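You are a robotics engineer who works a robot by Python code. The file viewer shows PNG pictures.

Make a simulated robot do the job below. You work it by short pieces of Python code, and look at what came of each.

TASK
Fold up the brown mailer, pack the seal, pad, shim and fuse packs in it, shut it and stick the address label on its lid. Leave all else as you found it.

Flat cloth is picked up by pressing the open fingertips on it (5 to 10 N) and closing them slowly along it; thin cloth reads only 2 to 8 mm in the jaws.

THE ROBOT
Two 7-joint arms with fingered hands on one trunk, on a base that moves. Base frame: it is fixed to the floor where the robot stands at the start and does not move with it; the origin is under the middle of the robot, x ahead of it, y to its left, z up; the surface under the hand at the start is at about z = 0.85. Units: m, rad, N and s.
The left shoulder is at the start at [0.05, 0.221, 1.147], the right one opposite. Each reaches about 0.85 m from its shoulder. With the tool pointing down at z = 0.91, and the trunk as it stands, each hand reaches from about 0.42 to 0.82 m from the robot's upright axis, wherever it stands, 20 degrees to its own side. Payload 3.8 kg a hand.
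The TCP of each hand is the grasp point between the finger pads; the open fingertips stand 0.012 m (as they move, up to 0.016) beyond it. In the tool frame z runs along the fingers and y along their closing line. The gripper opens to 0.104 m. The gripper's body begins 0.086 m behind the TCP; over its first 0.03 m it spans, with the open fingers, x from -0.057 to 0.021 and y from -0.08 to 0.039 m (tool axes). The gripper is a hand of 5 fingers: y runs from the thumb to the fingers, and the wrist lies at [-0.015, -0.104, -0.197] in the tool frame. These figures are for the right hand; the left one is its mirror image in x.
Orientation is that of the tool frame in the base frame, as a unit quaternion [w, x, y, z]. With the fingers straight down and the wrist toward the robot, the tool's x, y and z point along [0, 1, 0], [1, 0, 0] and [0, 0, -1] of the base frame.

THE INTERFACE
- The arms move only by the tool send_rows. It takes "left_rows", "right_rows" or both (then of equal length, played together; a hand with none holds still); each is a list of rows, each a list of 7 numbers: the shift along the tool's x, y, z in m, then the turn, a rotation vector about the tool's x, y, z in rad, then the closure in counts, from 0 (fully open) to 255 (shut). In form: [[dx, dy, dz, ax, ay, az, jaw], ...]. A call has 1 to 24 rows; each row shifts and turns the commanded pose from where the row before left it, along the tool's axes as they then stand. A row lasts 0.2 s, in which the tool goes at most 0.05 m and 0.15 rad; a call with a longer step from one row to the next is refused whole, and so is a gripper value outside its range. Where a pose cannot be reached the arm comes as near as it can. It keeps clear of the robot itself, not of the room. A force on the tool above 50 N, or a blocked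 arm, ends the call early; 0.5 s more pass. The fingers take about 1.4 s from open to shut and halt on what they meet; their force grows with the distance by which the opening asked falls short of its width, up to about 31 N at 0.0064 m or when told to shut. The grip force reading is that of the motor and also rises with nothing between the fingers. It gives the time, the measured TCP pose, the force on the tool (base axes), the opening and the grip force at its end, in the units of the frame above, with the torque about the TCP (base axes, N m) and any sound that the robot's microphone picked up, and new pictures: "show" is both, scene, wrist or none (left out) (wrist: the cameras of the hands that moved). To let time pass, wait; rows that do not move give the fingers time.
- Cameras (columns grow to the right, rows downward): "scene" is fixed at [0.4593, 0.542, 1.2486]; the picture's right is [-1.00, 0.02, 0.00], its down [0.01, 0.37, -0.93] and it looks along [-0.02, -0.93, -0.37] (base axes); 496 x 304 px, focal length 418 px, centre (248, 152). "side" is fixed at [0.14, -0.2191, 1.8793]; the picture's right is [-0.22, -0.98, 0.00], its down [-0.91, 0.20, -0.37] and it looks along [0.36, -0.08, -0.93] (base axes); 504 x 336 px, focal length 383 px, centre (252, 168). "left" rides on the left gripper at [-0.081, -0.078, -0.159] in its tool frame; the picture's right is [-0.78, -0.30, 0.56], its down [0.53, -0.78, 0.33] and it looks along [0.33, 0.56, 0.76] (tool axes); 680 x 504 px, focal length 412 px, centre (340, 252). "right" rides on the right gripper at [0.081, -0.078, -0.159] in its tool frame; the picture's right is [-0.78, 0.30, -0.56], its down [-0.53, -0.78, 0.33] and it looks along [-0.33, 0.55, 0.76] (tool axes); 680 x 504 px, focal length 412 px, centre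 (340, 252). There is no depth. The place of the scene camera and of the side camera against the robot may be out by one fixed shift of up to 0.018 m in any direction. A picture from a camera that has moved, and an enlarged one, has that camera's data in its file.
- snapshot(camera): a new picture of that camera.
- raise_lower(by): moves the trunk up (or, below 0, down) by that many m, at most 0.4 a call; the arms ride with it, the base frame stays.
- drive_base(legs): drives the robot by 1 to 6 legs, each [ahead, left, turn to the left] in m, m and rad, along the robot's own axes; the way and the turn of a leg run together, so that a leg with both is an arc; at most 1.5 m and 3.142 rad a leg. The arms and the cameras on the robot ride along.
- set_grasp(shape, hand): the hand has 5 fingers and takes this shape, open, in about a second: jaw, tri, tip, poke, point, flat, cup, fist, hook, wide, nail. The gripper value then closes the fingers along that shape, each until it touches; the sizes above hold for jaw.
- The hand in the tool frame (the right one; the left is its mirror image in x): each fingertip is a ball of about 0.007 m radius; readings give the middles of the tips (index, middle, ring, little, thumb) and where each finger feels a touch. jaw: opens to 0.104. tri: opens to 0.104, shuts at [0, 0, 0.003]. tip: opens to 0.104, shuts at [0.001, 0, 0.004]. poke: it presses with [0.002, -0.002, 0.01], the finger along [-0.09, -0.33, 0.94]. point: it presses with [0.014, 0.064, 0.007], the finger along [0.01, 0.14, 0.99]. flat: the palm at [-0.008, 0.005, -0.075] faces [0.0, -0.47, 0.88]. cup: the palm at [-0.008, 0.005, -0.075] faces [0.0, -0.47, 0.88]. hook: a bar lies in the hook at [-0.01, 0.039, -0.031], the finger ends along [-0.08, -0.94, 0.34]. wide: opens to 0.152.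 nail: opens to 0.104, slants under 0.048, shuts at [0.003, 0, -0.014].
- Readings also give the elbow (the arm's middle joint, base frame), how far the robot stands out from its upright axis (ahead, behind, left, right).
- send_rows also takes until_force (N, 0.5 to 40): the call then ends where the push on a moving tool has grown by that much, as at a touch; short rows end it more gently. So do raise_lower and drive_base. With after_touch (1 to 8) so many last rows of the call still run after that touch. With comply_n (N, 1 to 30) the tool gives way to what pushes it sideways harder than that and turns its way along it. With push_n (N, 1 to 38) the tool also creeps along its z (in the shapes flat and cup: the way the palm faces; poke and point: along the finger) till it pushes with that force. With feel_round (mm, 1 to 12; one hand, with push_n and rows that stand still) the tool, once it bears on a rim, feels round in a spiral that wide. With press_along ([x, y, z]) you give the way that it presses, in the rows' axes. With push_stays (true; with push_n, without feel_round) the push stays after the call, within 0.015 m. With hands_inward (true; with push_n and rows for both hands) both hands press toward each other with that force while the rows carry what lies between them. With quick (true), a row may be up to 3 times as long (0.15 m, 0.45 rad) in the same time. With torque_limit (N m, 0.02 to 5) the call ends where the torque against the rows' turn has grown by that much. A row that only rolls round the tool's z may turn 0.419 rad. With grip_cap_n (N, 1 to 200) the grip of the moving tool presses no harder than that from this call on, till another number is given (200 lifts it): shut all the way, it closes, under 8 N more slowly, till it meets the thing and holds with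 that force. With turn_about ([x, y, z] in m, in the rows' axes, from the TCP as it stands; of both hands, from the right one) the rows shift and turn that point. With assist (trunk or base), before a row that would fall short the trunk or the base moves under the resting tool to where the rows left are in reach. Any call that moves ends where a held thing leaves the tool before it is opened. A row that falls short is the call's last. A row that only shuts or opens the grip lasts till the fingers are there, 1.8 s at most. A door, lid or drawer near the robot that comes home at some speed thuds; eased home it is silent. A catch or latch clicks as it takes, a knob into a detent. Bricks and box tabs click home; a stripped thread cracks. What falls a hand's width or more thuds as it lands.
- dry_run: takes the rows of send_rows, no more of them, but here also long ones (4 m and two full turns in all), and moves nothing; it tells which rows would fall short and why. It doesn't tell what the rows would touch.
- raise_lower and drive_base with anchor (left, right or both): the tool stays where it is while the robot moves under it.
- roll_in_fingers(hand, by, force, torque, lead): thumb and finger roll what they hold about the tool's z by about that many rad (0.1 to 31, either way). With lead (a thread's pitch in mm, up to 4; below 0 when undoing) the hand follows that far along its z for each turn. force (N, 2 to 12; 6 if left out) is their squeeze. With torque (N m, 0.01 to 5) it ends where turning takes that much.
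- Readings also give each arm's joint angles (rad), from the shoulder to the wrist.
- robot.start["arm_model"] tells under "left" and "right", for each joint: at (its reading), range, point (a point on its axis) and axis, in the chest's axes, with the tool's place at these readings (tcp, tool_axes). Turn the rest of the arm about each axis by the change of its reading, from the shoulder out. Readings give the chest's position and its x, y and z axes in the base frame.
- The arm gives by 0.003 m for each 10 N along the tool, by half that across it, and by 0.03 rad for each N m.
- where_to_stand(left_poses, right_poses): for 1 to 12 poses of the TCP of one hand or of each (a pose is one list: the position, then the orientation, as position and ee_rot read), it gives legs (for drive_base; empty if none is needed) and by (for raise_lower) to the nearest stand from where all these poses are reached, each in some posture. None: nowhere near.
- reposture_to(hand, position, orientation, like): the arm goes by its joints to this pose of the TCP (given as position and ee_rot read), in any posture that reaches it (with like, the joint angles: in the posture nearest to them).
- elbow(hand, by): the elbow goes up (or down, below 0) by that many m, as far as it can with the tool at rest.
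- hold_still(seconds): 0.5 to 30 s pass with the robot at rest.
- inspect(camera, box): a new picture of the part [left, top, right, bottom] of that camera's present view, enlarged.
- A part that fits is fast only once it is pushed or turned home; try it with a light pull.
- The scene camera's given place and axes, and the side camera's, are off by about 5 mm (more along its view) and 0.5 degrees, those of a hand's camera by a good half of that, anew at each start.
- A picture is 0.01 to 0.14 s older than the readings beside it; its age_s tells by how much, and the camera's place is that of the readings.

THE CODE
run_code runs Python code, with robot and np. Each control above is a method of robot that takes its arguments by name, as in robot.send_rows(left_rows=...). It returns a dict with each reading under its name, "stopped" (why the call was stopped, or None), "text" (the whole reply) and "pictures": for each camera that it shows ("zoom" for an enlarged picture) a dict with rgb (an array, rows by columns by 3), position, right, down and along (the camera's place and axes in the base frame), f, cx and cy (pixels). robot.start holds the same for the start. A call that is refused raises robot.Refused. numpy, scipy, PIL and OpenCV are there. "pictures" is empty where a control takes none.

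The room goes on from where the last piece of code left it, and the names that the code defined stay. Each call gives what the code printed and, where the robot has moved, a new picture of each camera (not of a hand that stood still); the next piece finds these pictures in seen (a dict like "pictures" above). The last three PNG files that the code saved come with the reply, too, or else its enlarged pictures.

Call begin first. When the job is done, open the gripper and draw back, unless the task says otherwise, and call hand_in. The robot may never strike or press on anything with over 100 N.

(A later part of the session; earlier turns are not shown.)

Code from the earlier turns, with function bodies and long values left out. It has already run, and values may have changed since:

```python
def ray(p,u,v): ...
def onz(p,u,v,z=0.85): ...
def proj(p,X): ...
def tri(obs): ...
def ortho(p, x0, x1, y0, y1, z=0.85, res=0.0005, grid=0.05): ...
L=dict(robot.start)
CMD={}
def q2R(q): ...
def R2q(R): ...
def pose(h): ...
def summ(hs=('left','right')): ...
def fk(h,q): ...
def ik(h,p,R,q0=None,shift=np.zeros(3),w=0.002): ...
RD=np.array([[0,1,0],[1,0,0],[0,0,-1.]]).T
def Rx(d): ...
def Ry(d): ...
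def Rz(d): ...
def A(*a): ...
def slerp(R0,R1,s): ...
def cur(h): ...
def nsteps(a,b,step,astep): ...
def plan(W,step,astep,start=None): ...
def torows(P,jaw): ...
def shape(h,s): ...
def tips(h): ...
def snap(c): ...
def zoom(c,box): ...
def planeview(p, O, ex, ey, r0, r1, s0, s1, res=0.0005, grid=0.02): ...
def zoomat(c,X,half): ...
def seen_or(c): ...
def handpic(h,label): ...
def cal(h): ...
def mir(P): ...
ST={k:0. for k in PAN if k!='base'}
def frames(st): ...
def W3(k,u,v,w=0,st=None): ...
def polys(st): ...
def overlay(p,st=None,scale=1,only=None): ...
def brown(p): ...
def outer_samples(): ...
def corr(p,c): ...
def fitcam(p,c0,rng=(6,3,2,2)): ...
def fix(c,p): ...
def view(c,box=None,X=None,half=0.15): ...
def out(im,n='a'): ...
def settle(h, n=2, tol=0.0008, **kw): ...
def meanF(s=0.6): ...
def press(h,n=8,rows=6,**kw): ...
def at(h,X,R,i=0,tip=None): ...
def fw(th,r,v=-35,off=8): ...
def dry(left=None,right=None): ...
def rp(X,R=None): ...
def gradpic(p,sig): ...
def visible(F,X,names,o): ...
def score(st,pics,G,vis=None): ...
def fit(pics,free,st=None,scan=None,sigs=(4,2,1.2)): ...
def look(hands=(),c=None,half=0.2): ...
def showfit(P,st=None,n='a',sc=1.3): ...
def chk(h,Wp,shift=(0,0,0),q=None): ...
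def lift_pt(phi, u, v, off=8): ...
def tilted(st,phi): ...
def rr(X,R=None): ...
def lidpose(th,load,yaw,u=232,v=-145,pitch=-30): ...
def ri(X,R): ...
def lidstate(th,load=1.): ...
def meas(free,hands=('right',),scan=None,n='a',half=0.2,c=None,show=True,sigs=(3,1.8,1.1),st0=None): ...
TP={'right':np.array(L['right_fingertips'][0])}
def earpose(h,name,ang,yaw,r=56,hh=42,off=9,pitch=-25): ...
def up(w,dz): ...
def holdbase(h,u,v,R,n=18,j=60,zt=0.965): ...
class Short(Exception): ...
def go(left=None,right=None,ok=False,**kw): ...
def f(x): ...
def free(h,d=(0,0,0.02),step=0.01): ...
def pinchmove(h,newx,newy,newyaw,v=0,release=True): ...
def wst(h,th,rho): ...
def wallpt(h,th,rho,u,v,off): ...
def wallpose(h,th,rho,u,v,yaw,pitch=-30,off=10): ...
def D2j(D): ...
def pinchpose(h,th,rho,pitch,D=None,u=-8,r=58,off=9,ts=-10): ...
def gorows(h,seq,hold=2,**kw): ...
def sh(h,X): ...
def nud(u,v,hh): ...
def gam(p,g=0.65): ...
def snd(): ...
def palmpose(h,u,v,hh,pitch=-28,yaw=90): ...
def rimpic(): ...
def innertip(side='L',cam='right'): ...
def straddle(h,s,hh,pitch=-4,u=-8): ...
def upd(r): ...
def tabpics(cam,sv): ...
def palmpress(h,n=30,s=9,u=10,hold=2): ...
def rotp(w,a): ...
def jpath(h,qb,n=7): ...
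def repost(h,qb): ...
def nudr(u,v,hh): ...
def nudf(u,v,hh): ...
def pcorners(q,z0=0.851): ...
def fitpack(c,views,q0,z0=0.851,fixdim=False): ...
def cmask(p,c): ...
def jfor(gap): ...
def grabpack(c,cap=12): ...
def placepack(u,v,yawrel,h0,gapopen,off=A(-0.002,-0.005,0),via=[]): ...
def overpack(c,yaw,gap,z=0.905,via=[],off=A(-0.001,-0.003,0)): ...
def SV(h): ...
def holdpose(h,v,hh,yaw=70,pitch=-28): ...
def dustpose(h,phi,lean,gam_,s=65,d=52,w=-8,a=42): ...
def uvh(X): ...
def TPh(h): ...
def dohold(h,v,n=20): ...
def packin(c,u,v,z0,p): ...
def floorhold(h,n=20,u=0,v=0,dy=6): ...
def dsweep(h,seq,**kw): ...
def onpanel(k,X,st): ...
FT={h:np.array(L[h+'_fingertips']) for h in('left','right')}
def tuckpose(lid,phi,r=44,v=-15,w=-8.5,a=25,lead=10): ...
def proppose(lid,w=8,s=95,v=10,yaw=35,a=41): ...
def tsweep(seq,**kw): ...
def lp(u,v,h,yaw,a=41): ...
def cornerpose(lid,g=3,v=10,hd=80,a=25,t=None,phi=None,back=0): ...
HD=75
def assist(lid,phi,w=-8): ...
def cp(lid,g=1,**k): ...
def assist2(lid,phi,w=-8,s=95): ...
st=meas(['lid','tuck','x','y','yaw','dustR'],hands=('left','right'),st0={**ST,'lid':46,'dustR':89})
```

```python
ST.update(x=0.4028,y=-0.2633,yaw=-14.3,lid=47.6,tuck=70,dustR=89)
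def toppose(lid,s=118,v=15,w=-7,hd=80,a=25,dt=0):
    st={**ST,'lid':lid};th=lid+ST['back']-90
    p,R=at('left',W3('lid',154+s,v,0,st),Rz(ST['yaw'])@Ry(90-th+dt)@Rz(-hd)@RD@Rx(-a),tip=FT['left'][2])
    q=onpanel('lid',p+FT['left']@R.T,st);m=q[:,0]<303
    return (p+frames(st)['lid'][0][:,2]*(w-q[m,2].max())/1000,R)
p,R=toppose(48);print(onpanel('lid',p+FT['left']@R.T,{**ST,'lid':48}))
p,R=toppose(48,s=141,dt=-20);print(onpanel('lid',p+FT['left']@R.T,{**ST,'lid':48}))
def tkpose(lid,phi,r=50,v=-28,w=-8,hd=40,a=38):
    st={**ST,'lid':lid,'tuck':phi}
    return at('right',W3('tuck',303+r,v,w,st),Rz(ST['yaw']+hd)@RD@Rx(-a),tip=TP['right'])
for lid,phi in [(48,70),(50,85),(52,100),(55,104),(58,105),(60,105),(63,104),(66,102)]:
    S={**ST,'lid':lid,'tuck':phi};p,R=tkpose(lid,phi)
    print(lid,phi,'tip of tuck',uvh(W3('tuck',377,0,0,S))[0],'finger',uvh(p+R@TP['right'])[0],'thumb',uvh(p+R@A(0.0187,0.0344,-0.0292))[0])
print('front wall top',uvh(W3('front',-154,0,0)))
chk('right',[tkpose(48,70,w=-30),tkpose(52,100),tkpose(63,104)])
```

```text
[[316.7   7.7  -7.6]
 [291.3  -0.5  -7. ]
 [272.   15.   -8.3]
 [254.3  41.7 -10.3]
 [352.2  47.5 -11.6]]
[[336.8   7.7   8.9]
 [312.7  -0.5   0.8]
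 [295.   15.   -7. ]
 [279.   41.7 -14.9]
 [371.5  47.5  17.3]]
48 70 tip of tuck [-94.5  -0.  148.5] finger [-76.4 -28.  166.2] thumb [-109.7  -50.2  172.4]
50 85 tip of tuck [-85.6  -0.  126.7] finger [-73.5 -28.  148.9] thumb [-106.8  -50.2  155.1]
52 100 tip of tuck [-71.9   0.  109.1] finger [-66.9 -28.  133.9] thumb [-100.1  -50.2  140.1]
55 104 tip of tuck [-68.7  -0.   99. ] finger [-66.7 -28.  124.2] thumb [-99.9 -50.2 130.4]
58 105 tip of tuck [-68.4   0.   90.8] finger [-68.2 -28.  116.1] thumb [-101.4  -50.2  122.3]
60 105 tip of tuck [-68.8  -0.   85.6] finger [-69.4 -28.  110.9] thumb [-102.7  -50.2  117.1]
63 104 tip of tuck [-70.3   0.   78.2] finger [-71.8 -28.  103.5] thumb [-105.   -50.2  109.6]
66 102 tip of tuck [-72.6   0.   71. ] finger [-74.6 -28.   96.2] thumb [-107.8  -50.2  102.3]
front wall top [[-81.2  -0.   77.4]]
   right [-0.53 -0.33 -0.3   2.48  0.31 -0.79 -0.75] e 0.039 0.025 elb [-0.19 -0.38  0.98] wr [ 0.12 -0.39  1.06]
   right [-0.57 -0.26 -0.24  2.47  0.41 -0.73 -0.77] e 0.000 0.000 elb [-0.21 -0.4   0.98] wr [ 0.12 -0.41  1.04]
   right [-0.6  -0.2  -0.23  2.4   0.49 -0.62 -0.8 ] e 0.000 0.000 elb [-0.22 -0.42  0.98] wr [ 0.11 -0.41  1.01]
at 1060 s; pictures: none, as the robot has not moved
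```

```python
go(left=[toppose(47.6,s=141,dt=-28,v=14,w=-6.5),toppose(47.6,s=138,dt=-14,v=10,w=-6.5),toppose(47.6,s=130,dt=-3,v=2,w=-6.5),toppose(47.6,s=120,dt=0,v=-8,w=-6.5)],step=0.006,astep=0.05,hold=2)
def tkpose(lid,phi,r=50,v=-55,w=-8,hd=58,a=34):
    st={**ST,'lid':lid,'tuck':phi}
    return at('right',W3('tuck',303+r,v,w,st),Rz(ST['yaw']+hd)@RD@Rx(-a),tip=TP['right'])
WR=[tkpose(48,70,w=-35,v=-170,hd=68),tkpose(48,70,w=-28,v=-80,hd=60),tkpose(48,70,w=-16)]
dry(right=WR+[tkpose(52,100),tkpose(66,101)])
chk('right',WR+[tkpose(52,100),tkpose(66,101)])
st=meas(['lid','tuck','x','y','yaw'],hands=('left','right'),st0={**ST})
print(onpanel('lid',tips('left'),st))
```

```text
t 1064.6 stopped: None
  left [ 0.3446 -0.1823  1.007 ] z [-0.66 -0.26 -0.7 ] y [ 0.18 -0.96  0.19] F [0.4, 0.8, 1.0] gap 0.0 gf 0.0 flat
  > left_mean force: [0.69, -0.05, 0.45]
  > left_touch: [-, [0.0105, 0.1036, -0.0143], [0.0339, 0.094, -0.0185], -, -]
  > right_mean force: [-0.16, -0.36, 0.02]
  > left joints allow a turn about the tool's z of: [0.698, -3.142]
   err left [2.  1.4 1.4] mm 0.8 deg  q [1.14, 0.611, -1.042, 1.237, 2.218, -1.585, -0.637]
right hand would fall short: row 2, 3 (row 2: joint 4 at its end (1 is at the shoulder); short by 0.035 m and 0.052 rad; another posture of the arm reaches the last pose; with assist the robot looks for a place from which the rows are in reach)
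   right [-0.51  0.67  0.5   2.42  1.7  -0.96 -0.83] e 0.000 0.000 elb [-0.16 -0.68  1.02] wr [ 0.15 -0.62  1.11]
   right [-0.28  0.51  0.08  2.48  1.09 -0.9  -0.47] e 0.013 0.027 elb [-0.12 -0.63  0.97] wr [ 0.16 -0.52  1.1 ]
   right [-0.25  0.45 -0.05  2.48  0.89 -0.88 -0.38] e 0.009 0.016 elb [-0.12 -0.61  0.96] wr [ 0.16 -0.49  1.09]
   right [-0.29  0.45 -0.08  2.41  0.89 -0.78 -0.47] e 0.000 0.000 elb [-0.13 -0.61  0.96] wr [ 0.17 -0.49  1.06]
   right [-0.36  0.46 -0.11  2.35  0.93 -0.67 -0.57] e 0.000 0.000 elb [-0.15 -0.61  0.97] wr [ 0.16 -0.49  1.02]
fit 486.1 {'lid': 48.6, 'tuck': 68.5, 'x': 0.4102, 'y': -0.2713, 'yaw': -13.6}
[[324.5  -7.1  -6. ]
 [301.1 -13.8  -5.9]
 [279.4  -0.   -5.3]
 [262.2  27.3  -8.1]
 [360.1  32.8 -10.6]]
at 1065 s; pictures: scene, left, side, a.png
```

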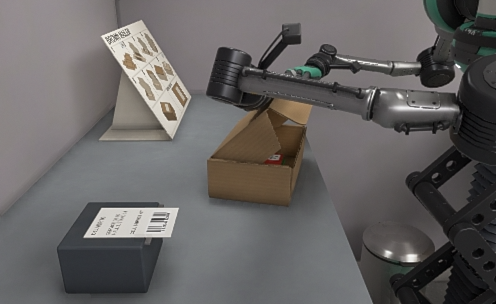

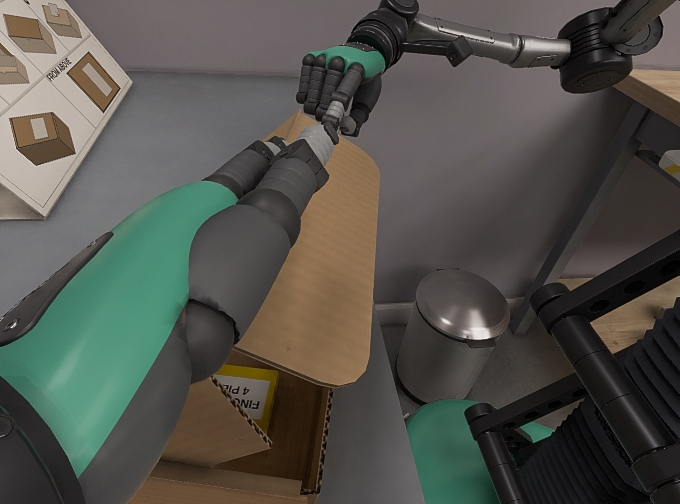

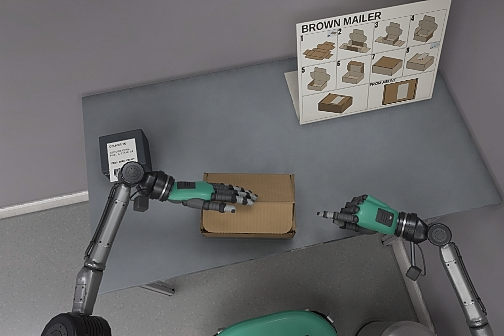

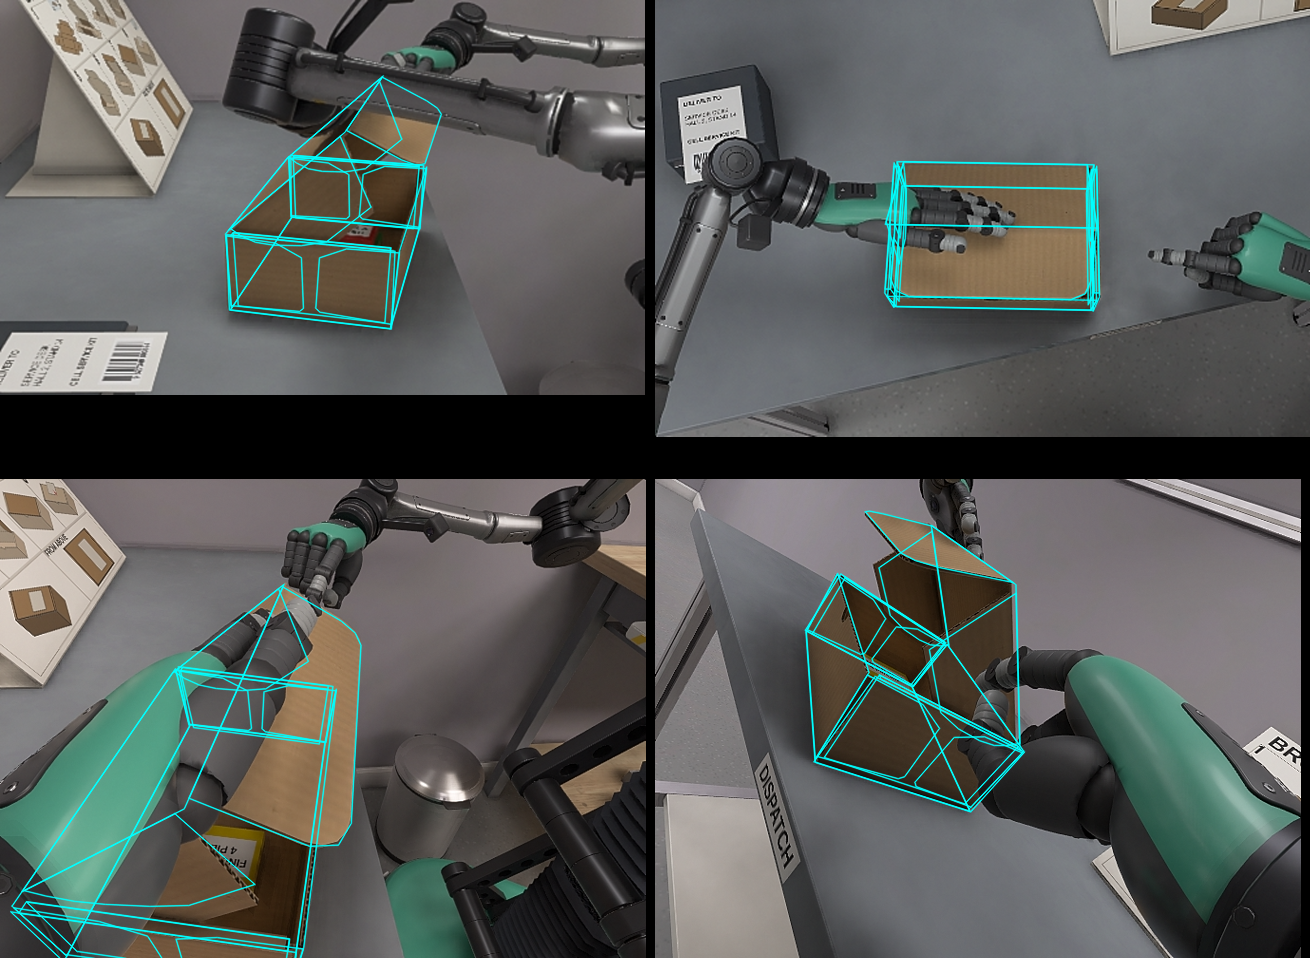

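```python
ST.update(x=0.4102,y=-0.2713,yaw=-13.7,lid=48.6,tuck=69)
WR=[tkpose(48.6,69,w=-35,v=-170,hd=72,a=44),tkpose(48.6,69,w=-26,v=-80,hd=65,a=46),tkpose(48.6,69,w=-16,hd=62,a=47)]
r=dry(right=WR+[tkpose(52,100,hd=60,a=42),tkpose(66,101,a=36)])
if 'every row' in r['text']:
    go(right=WR,step=0.015,hold=1);settle('right')
    print(onpanel('tuck',tips('right'),ST))
```

```text
every row is in reach
t 1068.1 stopped: None
  right [ 0.3055 -0.3471  0.979 ] z [ 0.49  0.55 -0.68] y [0.46 0.5  0.73] F [0.1, 0.0, 0.4] gap 0.0 gf 0.2 point
  > left_touch: [-, -, [0.0318, 0.0938, -0.0159], -, -]
  > right joints allow a turn about the tool's z of: [0.698, -4.189]
   err right [ 4.5 -0.5 -0.5] mm 0.5 deg  q [-0.314, 0.567, -0.058, 2.342, 1.374, -0.534, -0.822]
[[ 352.4  -53.9  -16.5]
 [ 375.7 -145.   -14. ]
 [ 364.9 -156.7  -12.6]
 [ 356.5 -165.   -10.1]
 [ 375.3  -88.6  -20.5]]
at 1070 s; pictures: scene, right, side
```

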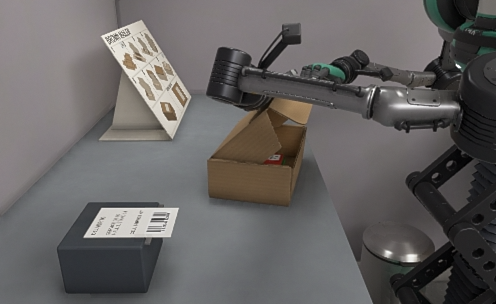

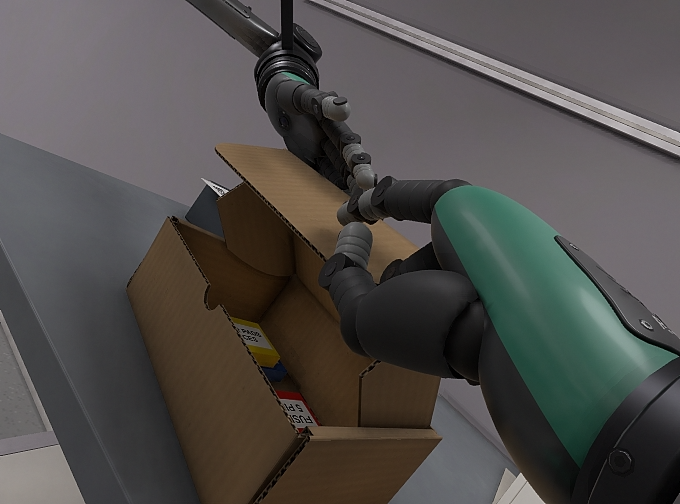

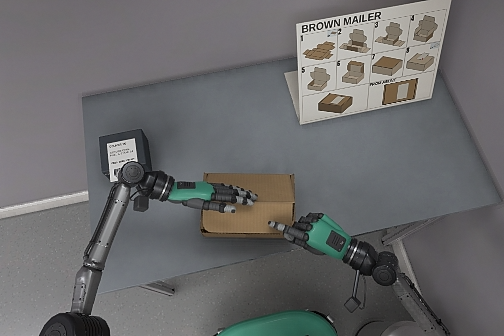

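```python
go(right=tkpose(48.6,70,r=54,w=-8,hd=62,a=47),step=0.004,hold=1,quiet=True)
go(left=[toppose(48.6,s=122,v=-3,w=-16),toppose(48.6,s=70,v=-10,w=-18,dt=2),toppose(48.6,s=24,v=-15,w=-13,dt=3)],step=0.012,hold=1);settle('left')
p,R=toppose(48.6,s=24,v=-15,w=-8,dt=3);print(onpanel('lid',p+FT['left']@R.T,ST))
st=meas(['lid','tuck','x','y','yaw'],hands=('left','right'),st0={**ST})
print(onpanel('lid',tips('left'),st));print(onpanel('tuck',tips('right')[0],st));summ()
```

```text
t 1073.6 stopped: None
  left [ 0.4139 -0.2128  0.951 ] z [-0.68 -0.26 -0.68] y [ 0.19 -0.97  0.17] F [0.8, 0.3, -0.3] gap 0.0 gf 0.2 flat
  > left hand out of reach, approached as far as the arm can: row 11 (row 11: the arm is stretched; short by 0.007 m and 0.0 rad)
  > right_touch: [[0.0107, 0.0592, 0.0055], -, -, -, -]
  > left joints allow a turn about the tool's z of: [0.0, 0.0]
   err left [-3.2  3.2  6.1] mm 0.4 deg  q [1.34, 0.059, -1.124, 0.188, 2.122, -1.805, -1.035]
t 1073.6 stopped: None
  left [ 0.4139 -0.2128  0.951 ] z [-0.68 -0.26 -0.68] y [ 0.19 -0.97  0.17] F [0.8, 0.3, -0.3] gap 0.0 gf 0.2 flat
  right [ 0.2999 -0.3466  0.9721] z [ 0.48  0.55 -0.68] y [0.45 0.51 0.73] F [-0.4, 0.6, 0.3] gap 0.0 gf 0.1 point
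  > left hand out of reach, approached as far as the arm can: row 11 (row 11: the arm is stretched; short by 0.007 m and 0.0 rad)
  > right_touch: [[0.0107, 0.0592, 0.0055], -, -, -, -]
  > left joints allow a turn about the tool's z of: [0.0, 0.0]
Traceback (most recent call last):
  File "code156", line 3, in <module>
    go(left=[toppose(48.6,s=122,v=-3,w=-16),toppose(48.6,s=70,v=-10,w=-18,dt=2),toppose(48.6,s=24,v=-15,w=-13,dt=3)],step=0.012,hold=1);settle('left')
    ~~^^^^^^^^^^^^^^^^^^^^^^^^^^^^^^^^^^^^^^^^^^^^^^^^^^^^^^^^^^^^^^^^^^^^^^^^^^^^^^^^^^^^^^^^^^^^^^^^^^^^^^^^^^^^^^^^^^^^^^^^^^^^^^^^^
  File "code45", line 8, in go
    summ();CMD.clear();raise Short(str(r['stopped']))
                       ^^^^^^^^^^^^^^^^^^^^^^^^^^^^^^
Short: None
at 1074 s; pictures: scene, right, left, side
```

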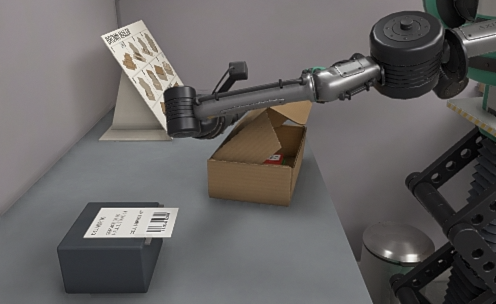

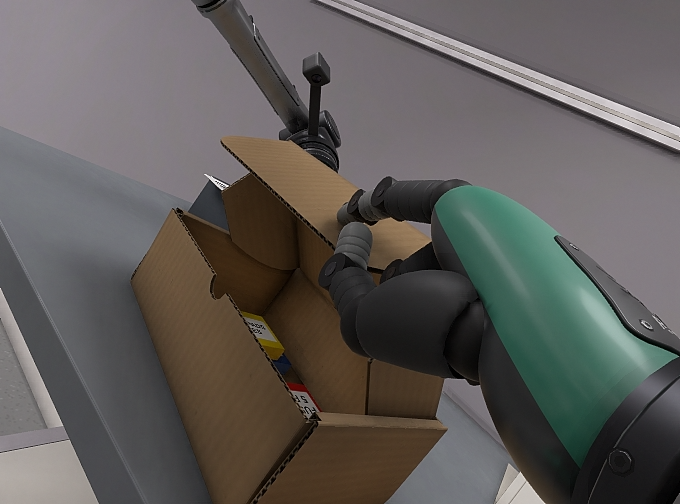

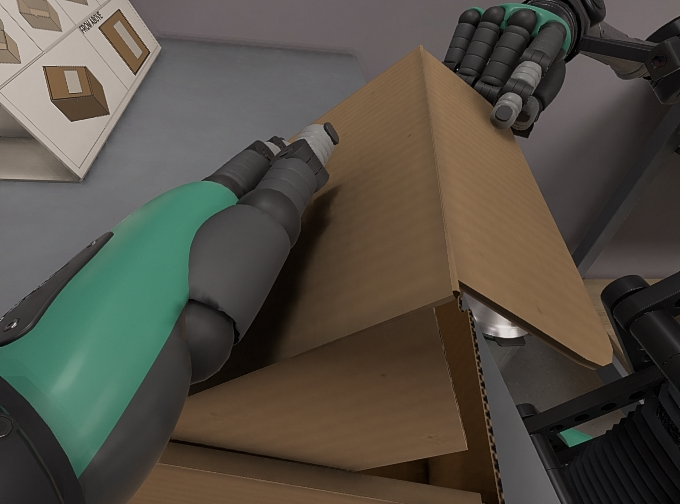

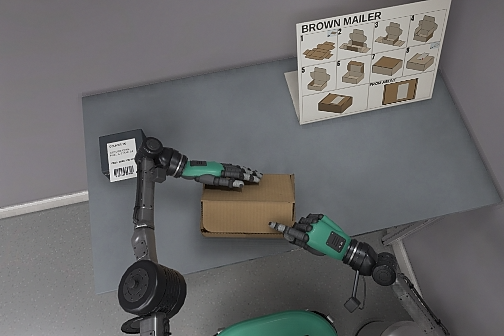

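```python
p,R=pose('left');go(left=(p+A(-0.008,0.003,0.018),R),step=0.01,hold=1,quiet=True)
b4=(pose('left')[0].copy(),pose('right')[0].copy())
r=upd(robot.drive_base(legs=[[0.008,0,-0.22]],anchor='both'));CMD.clear();summ()
print(L['robot x, y, heading'],(pose('left')[0]-b4[0])*1000,(pose('right')[0]-b4[1])*1000,L['left_joint angles'],L['right_joint angles'])
st=meas(['lid','tuck','x','y','yaw'],hands=('left','right'),st0={**ST})
print(onpanel('lid',tips('left'),st));print(onpanel('tuck',tips('right')[0],st))
```

```text
t 1077.2 stopped: None
  left [ 0.4052 -0.2082  0.9675] z [-0.68 -0.26 -0.68] y [ 0.2  -0.96  0.17] F [0.4, -0.1, -0.2] gap 0.0 gf 0.0 flat
  right [ 0.2995 -0.3457  0.9719] z [ 0.48  0.55 -0.68] y [0.45 0.51 0.73] F [-0.2, 0.7, 0.2] gap 0.0 gf 0.1 point
  > right_touch: [[0.0119, 0.0601, 0.0051], -, -, -, -]
[-0.0892, -0.2631, -0.213] [-0.3  1.9 -1. ] [-0.3  0.8  0. ] [1.063, 0.733, -1.005, 1.115, 2.241, -1.55, -0.712] [-0.059, 0.513, -0.326, 2.213, 1.368, -0.628, -0.862]
fit 409.9 {'lid': 45.8, 'tuck': 72.4, 'x': 0.4092, 'y': -0.2706, 'yaw': -13.5}
[[247.5 -18.2 -18.3]
 [223.  -24.9 -18.1]
 [202.6 -11.2 -19.1]
 [185.5  16.6 -21.2]
 [283.5  21.5 -22.2]]
[[363.7 -54.5  -8.2]]
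at 1077 s; pictures: scene, left, side, a.png
```

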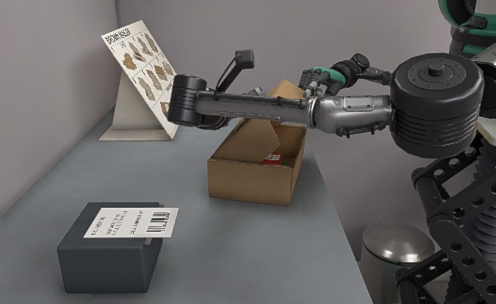

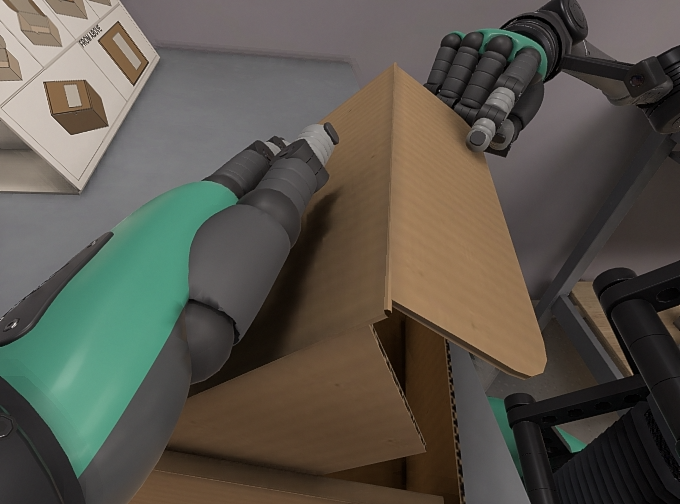

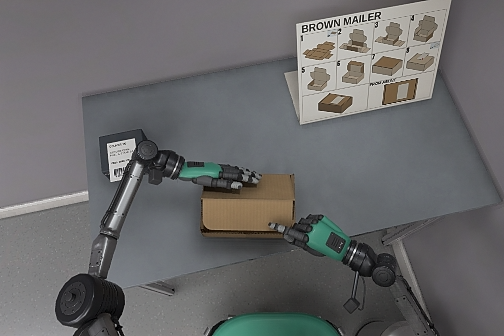

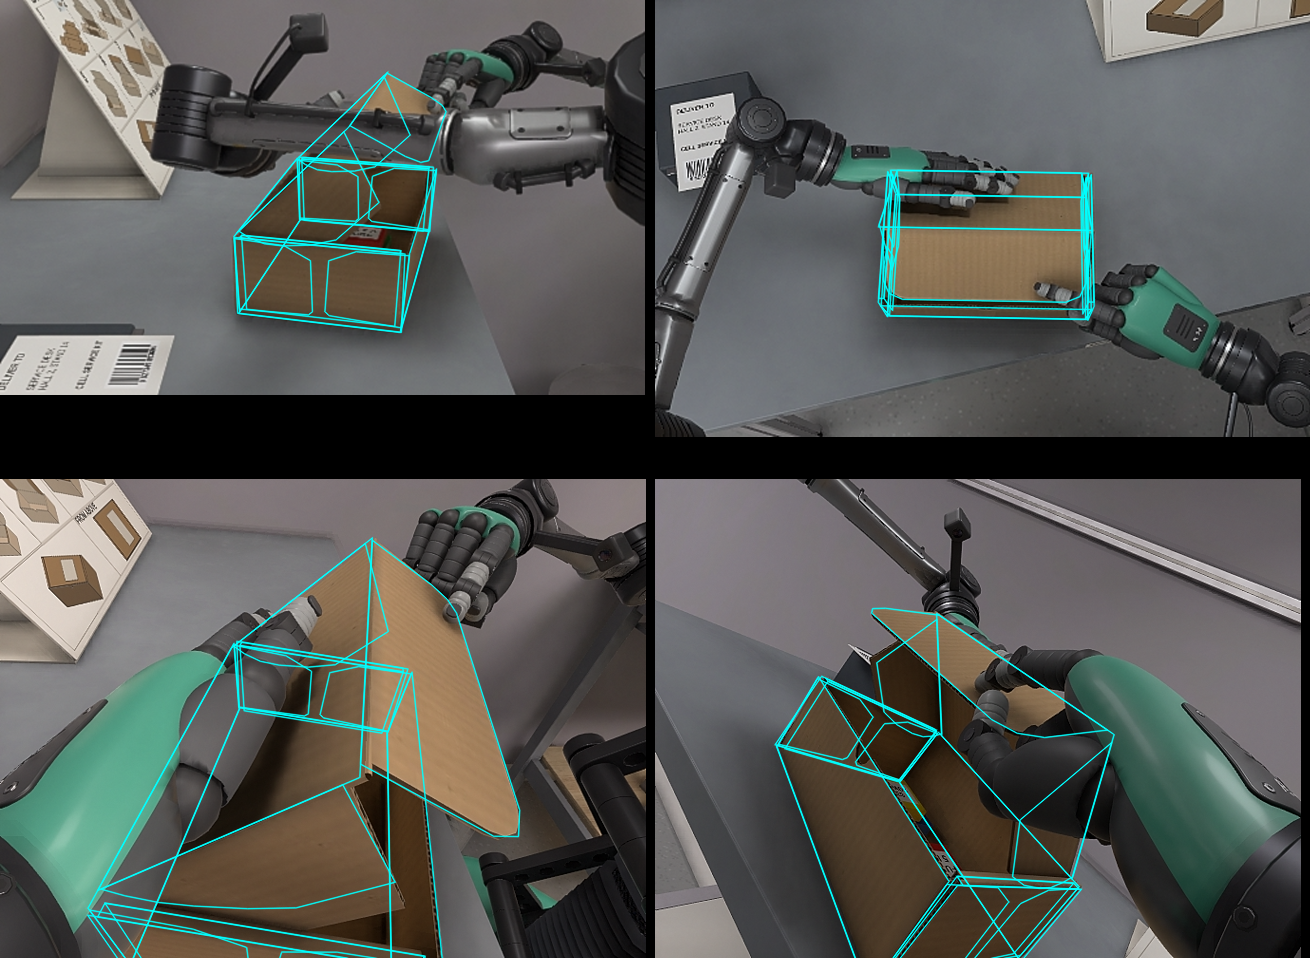

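```python
ST.update(x=0.4092,y=-0.2706,yaw=-13.6,lid=46,tuck=72)
def tl(lid,w=-7.5): return toppose(lid,s=28,v=-12,w=w,dt=4)
go(left=tl(46,-13),step=0.01,hold=1,quiet=True);settle('left')
go(left=[tl(48),tl(53),tl(58)],right=[tkpose(48,71,r=55,hd=62,a=46),tkpose(53,70,r=55,hd=61,a=44),tkpose(58,70,r=55,w=-9,hd=60,a=42)],step=0.004,astep=0.04,hold=2)
st=meas(['lid','tuck','x','y','yaw'],hands=('left','right'),st0={**ST,'lid':57,'tuck':71})
print(onpanel('lid',tips('left'),st));print(onpanel('tuck',tips('right')[0],st),uvh(W3('tuck',377,0,0,st)))
```

```text
t 1081.7 stopped: None
  left [ 0.409  -0.2108  0.9297] z [-0.58 -0.3  -0.76] y [ 0.17 -0.96  0.24] F [0.8, -0.1, 1.0] gap 0.0 gf 0.0 flat
  right [ 0.2823 -0.3455  0.9465] z [ 0.46  0.49 -0.74] y [0.51 0.53 0.67] F [-0.3, 0.0, 0.8] gap 0.0961 gf 0.0 point
  > left_mean force: [1.12, -0.27, 0.79]
  > left_touch: [[-0.0121, 0.0932, -0.0196], [0.0104, 0.1043, -0.0139], -, -, -]
  > right_mean force: [-0.28, 0.32, 0.76]
  > right_touch: [[0.0113, 0.0591, 0.0045], -, -, -, -]
  > left joints allow a turn about the tool's z of: [0.698, -3.316]
  > right joints allow a turn about the tool's z of: [0.698, -4.887]
   err left [ 0.4 -0.3  0.2] mm 0.6 deg  q [0.984, 0.735, -0.974, 1.136, 2.192, -1.461, -0.869]
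   err right [-1.1 -0.3  0.1] mm 0.3 deg  q [-0.127, 0.529, -0.342, 2.257, 1.199, -0.62, -0.75]
fit 349.0 {'lid': 53.8, 'tuck': 75.6, 'x': 0.4106, 'y': -0.2693, 'yaw': -13.4}
[[227.1 -20.7  -5.6]
 [201.9 -27.7  -6.1]
 [182.4 -14.2  -5.9]
 [165.1  13.5  -7.8]
 [263.   19.1  -8.6]]
[[370.1 -58.4  -8.8]] [[-95.6   1.2 124.8]]
at 1082 s; pictures: scene, right, left, side, a.png
```

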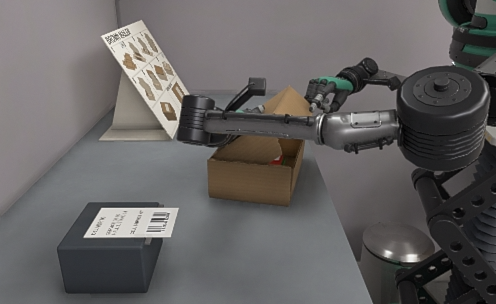

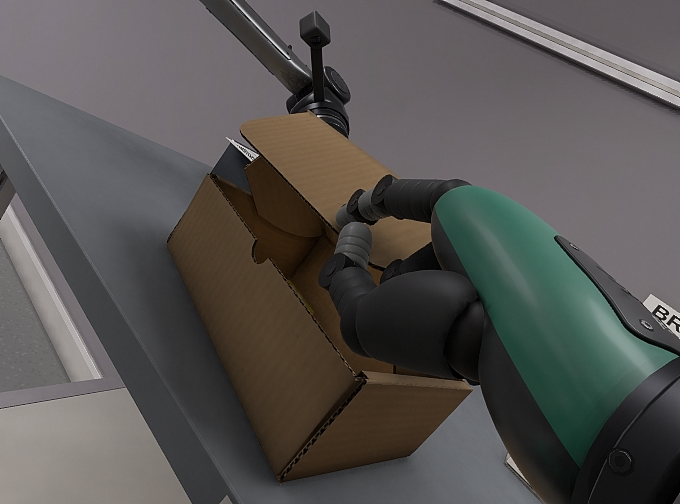

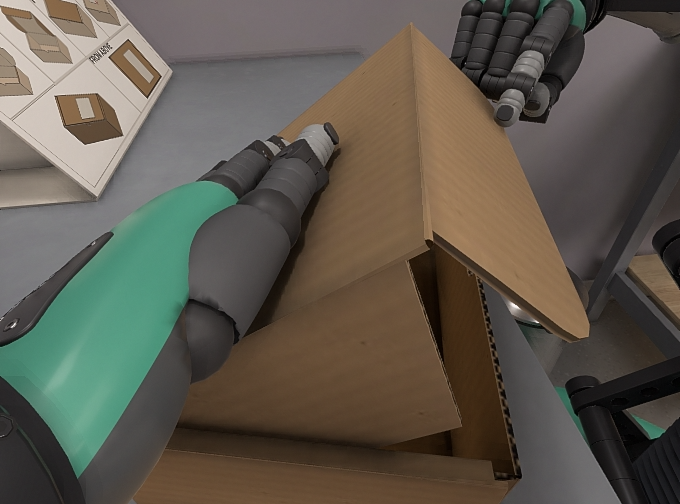

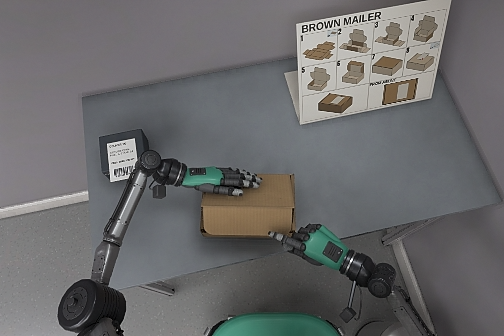

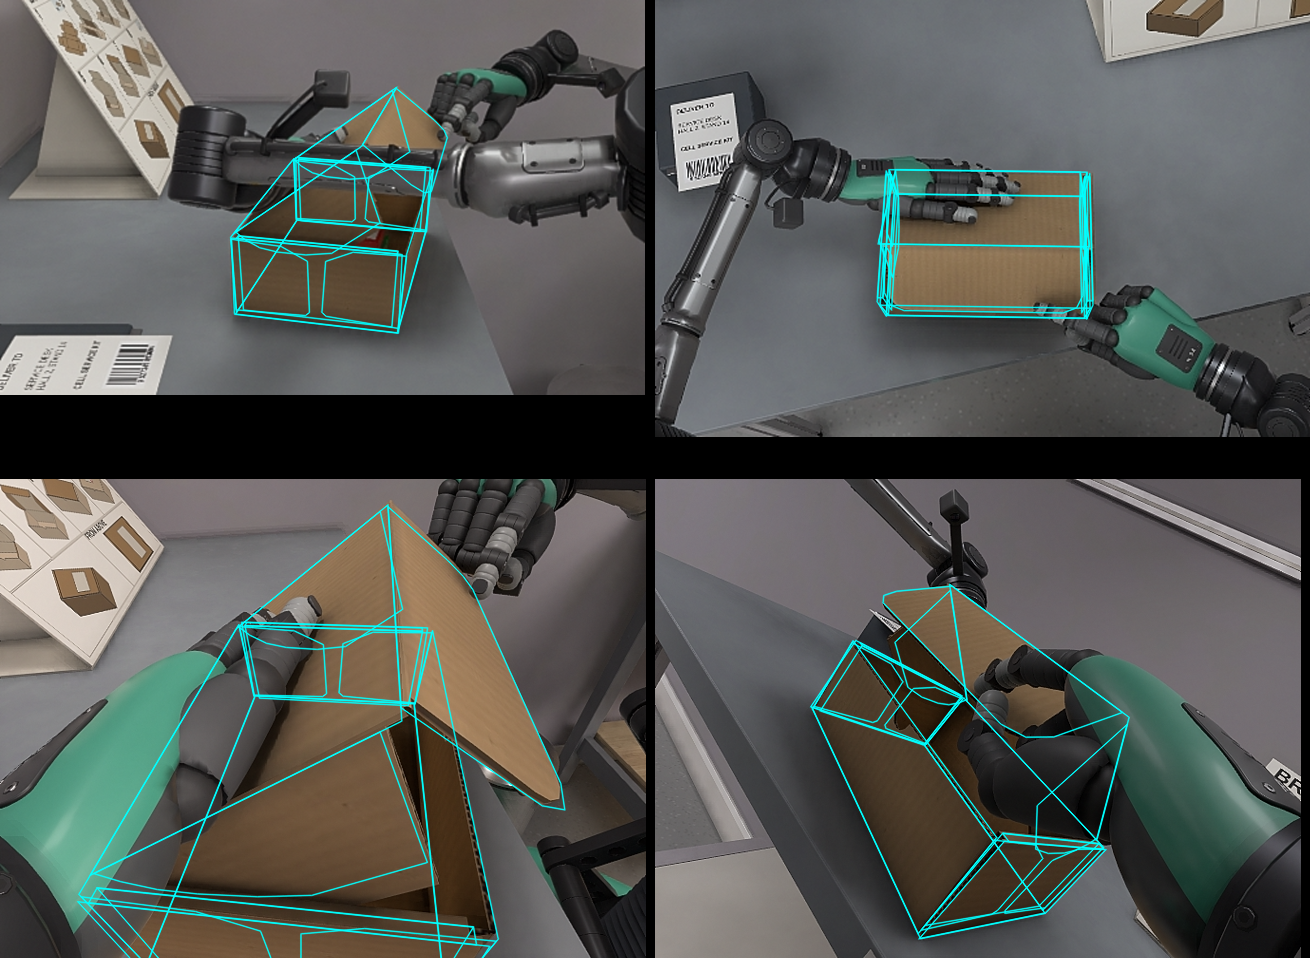

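```python
ST.update(x=0.4104,y=-0.2696,yaw=-13.5,lid=54,tuck=75)
def tl(lid,w=-5.3,dt=7): return toppose(lid,s=28,v=-12,w=w,dt=dt)
go(left=[tl(55,dt=5),tl(58),tl(59),tl(59)],right=[tkpose(55,74,r=58,w=-9,hd=60,a=42),tkpose(58,76,r=55,hd=60,a=42),tkpose(59,83,r=54,hd=59,a=41),tkpose(59,90,r=54,hd=58,a=40)],step=0.003,astep=0.04,hold=2)
st=meas(['lid','tuck','x','y','yaw'],hands=('left','right'),st0={**ST,'lid':59,'tuck':90})
print(onpanel('lid',tips('left'),st));print(onpanel('tuck',tips('right')[0],st),uvh(W3('tuck',377,0,0,st)))
```

```text
t 1084.8 stopped: None
  left [ 0.4064 -0.2094  0.9298] z [-0.61 -0.29 -0.74] y [ 0.18 -0.96  0.22] F [1.3, -1.2, 1.3] gap 0.0962 gf 0.1 flat
  right [ 0.2933 -0.3473  0.9303] z [ 0.46  0.45 -0.76] y [0.55 0.54 0.65] F [-1.0, 0.7, 1.0] gap 0.0961 gf 0.0 point
  > left_mean force: [0.87, -0.85, 2.19]
  > left_touch: [-, [0.0109, 0.1027, -0.0135], [0.0327, 0.0962, -0.0188], -, -]
  > right_mean force: [-2.09, 0.42, 0.83]
  > right_touch: [[0.0098, 0.0661, 0.0043], -, -, -, -]
  > left joints allow a turn about the tool's z of: [0.524, -3.316]
  > right joints allow a turn about the tool's z of: [0.698, -4.887]
   err left [-1.1 -0.5 -0.3] mm 0.3 deg  q [0.99, 0.723, -0.972, 1.107, 2.194, -1.491, -0.852]
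   err right [-0.8  0.1  0.3] mm 0.2 deg  q [-0.106, 0.499, -0.363, 2.215, 1.112, -0.625, -0.705]
fit 342.2 {'lid': 56.8, 'tuck': 92.4, 'x': 0.4097, 'y': -0.2714, 'yaw': -13.8}
[[226.  -18.   -7.8]
 [201.8 -24.2  -4.6]
 [182.1 -11.1  -4.1]
 [164.7  17.3  -4.8]
 [262.3  21.9 -13.7]]
[[362.3 -53.1  -8.7]] [[-82.9  -1.5 101.3]]
at 1085 s; pictures: scene, right, left, side, a.png
```

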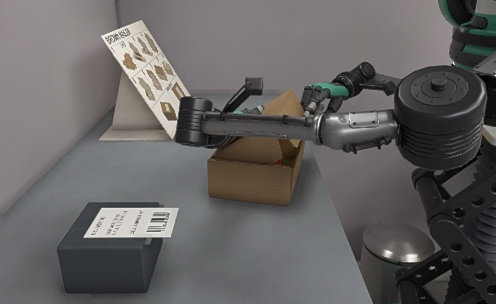

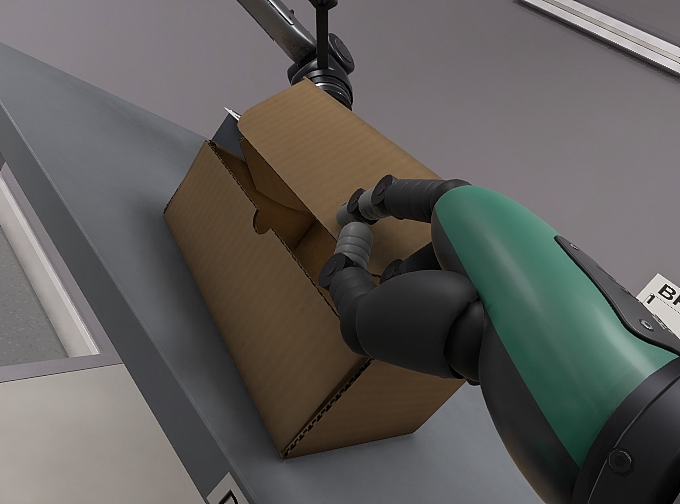

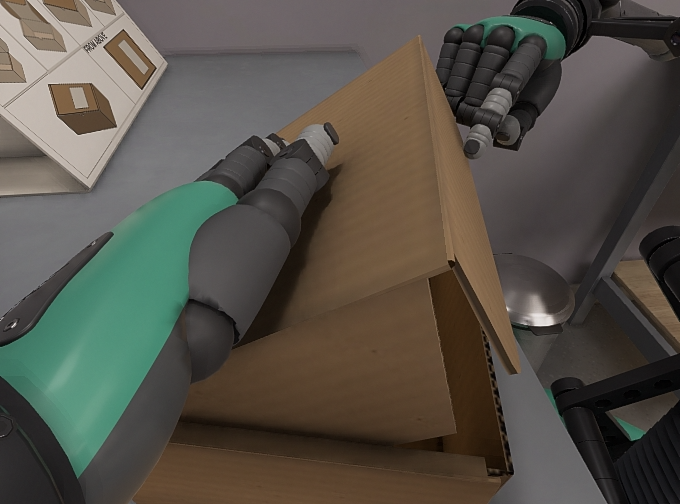

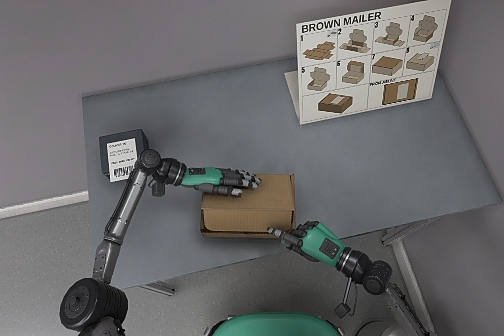

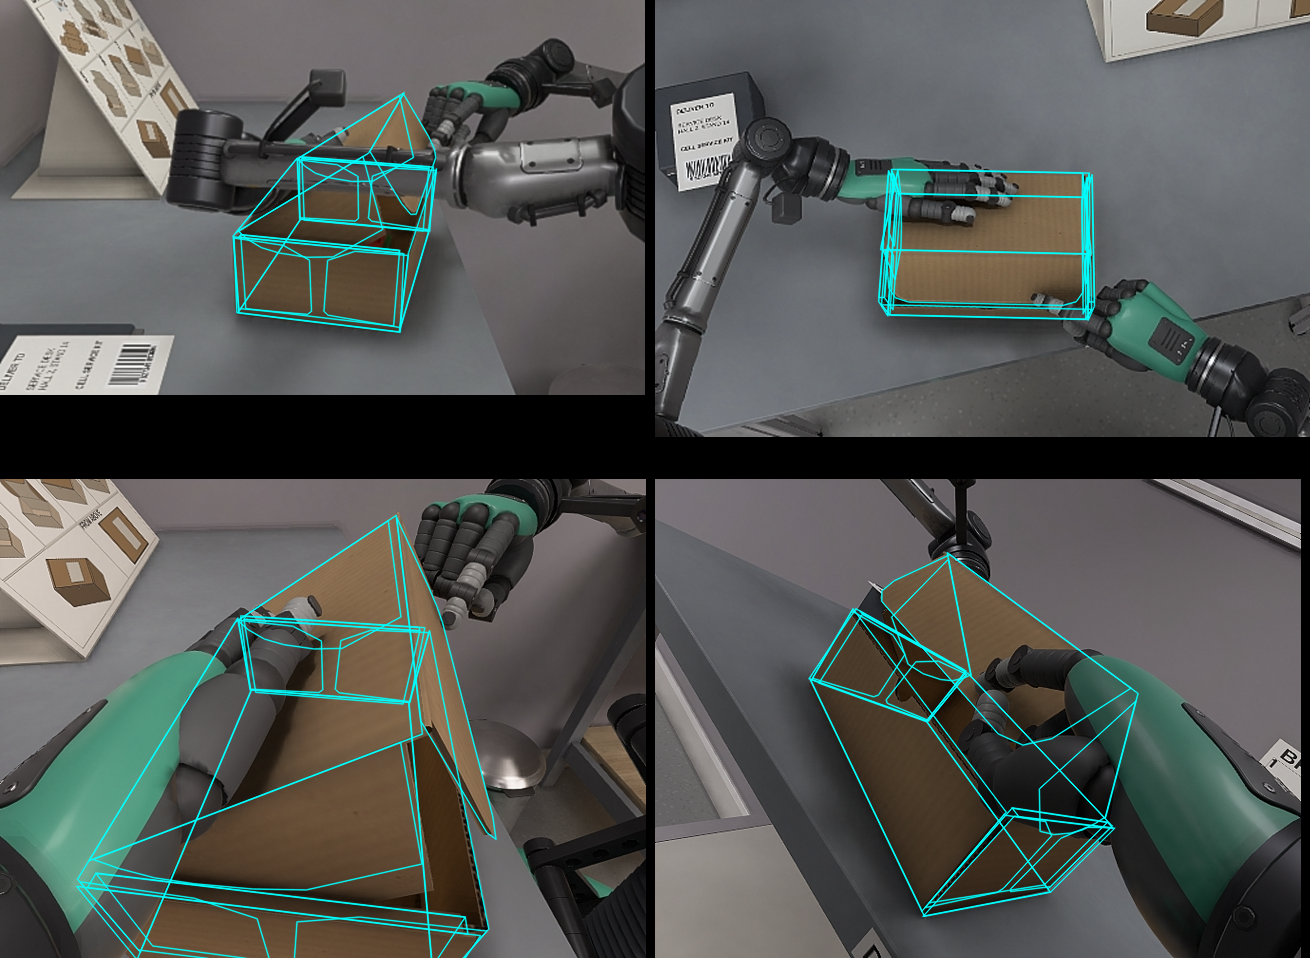

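```python
ST.update(x=0.4099,y=-0.2708,yaw=-13.7,lid=57,tuck=92)
go(left=[tl(58,-4.2),tl(60,-4.2),tl(62,-4.2)],right=[tkpose(58,95,r=55,w=-8.5,hd=58,a=39),tkpose(60,99,r=53,w=-8.5,hd=58,a=38),tkpose(62,100,r=52,w=-8.5,hd=58,a=37)],step=0.003,astep=0.04,hold=2)
st=meas(['lid','tuck','x','y','yaw'],hands=('left','right'),st0={**ST,'lid':62,'tuck':100},show=False)
print(onpanel('lid',tips('left'),st));print(onpanel('tuck',tips('right')[0],st),uvh(W3('tuck',377,0,0,st)))
out(np.hstack([gam(view('left',X=W3('base',-75,90,82,st),half=0.04),0.6),gam(view('right',X=W3('base',-78,10,82,st),half=0.04),0.6)]),'b')
```

```text
t 1086.7 stopped: None
  left [ 0.4068 -0.2101  0.9253] z [-0.57 -0.3  -0.77] y [ 0.16 -0.95  0.25] F [1.7, 0.5, 3.1] gap 0.0962 gf 0.1 flat
  right [ 0.2975 -0.3517  0.9208] z [ 0.43  0.42 -0.8 ] y [0.57 0.56 0.6 ] F [-2.1, 1.2, 0.8] gap 0.0001 gf 0.0 point
  > left_mean force: [1.43, 0.01, 2.81]
  > left_touch: [-, [0.011, 0.104, -0.0138], [0.0331, 0.0959, -0.0201], -, -]
  > right_mean force: [-2.23, 1.68, 0.67]
  > right_touch: [[0.0102, 0.0698, 0.0052], -, -, -, -]
  > left joints allow a turn about the tool's z of: [0.698, -3.316]
  > right joints allow a turn about the tool's z of: [0.698, -4.887]
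   err left [-0.  -0.1  1.2] mm 0.7 deg  q [0.965, 0.74, -0.958, 1.147, 2.182, -1.45, -0.888]
   err right [-0.5 -0.6 -0. ] mm 0.3 deg  q [-0.077, 0.496, -0.367, 2.194, 1.065, -0.67, -0.658]
fit 338.6 {'lid': 59.2, 'tuck': 101.0, 'x': 0.4104, 'y': -0.271, 'yaw': -13.4}
[[227.1 -19.1  -7.6]
 [202.7 -25.8  -5.5]
 [183.1 -12.5  -4.6]
 [165.5  15.9  -5.7]
 [263.2  21.  -13. ]]
[[362.3 -54.5  -8.9]] [[-73.   -0.5  89.6]]
at 1087 s; pictures: scene, right, left, side, b.png
```

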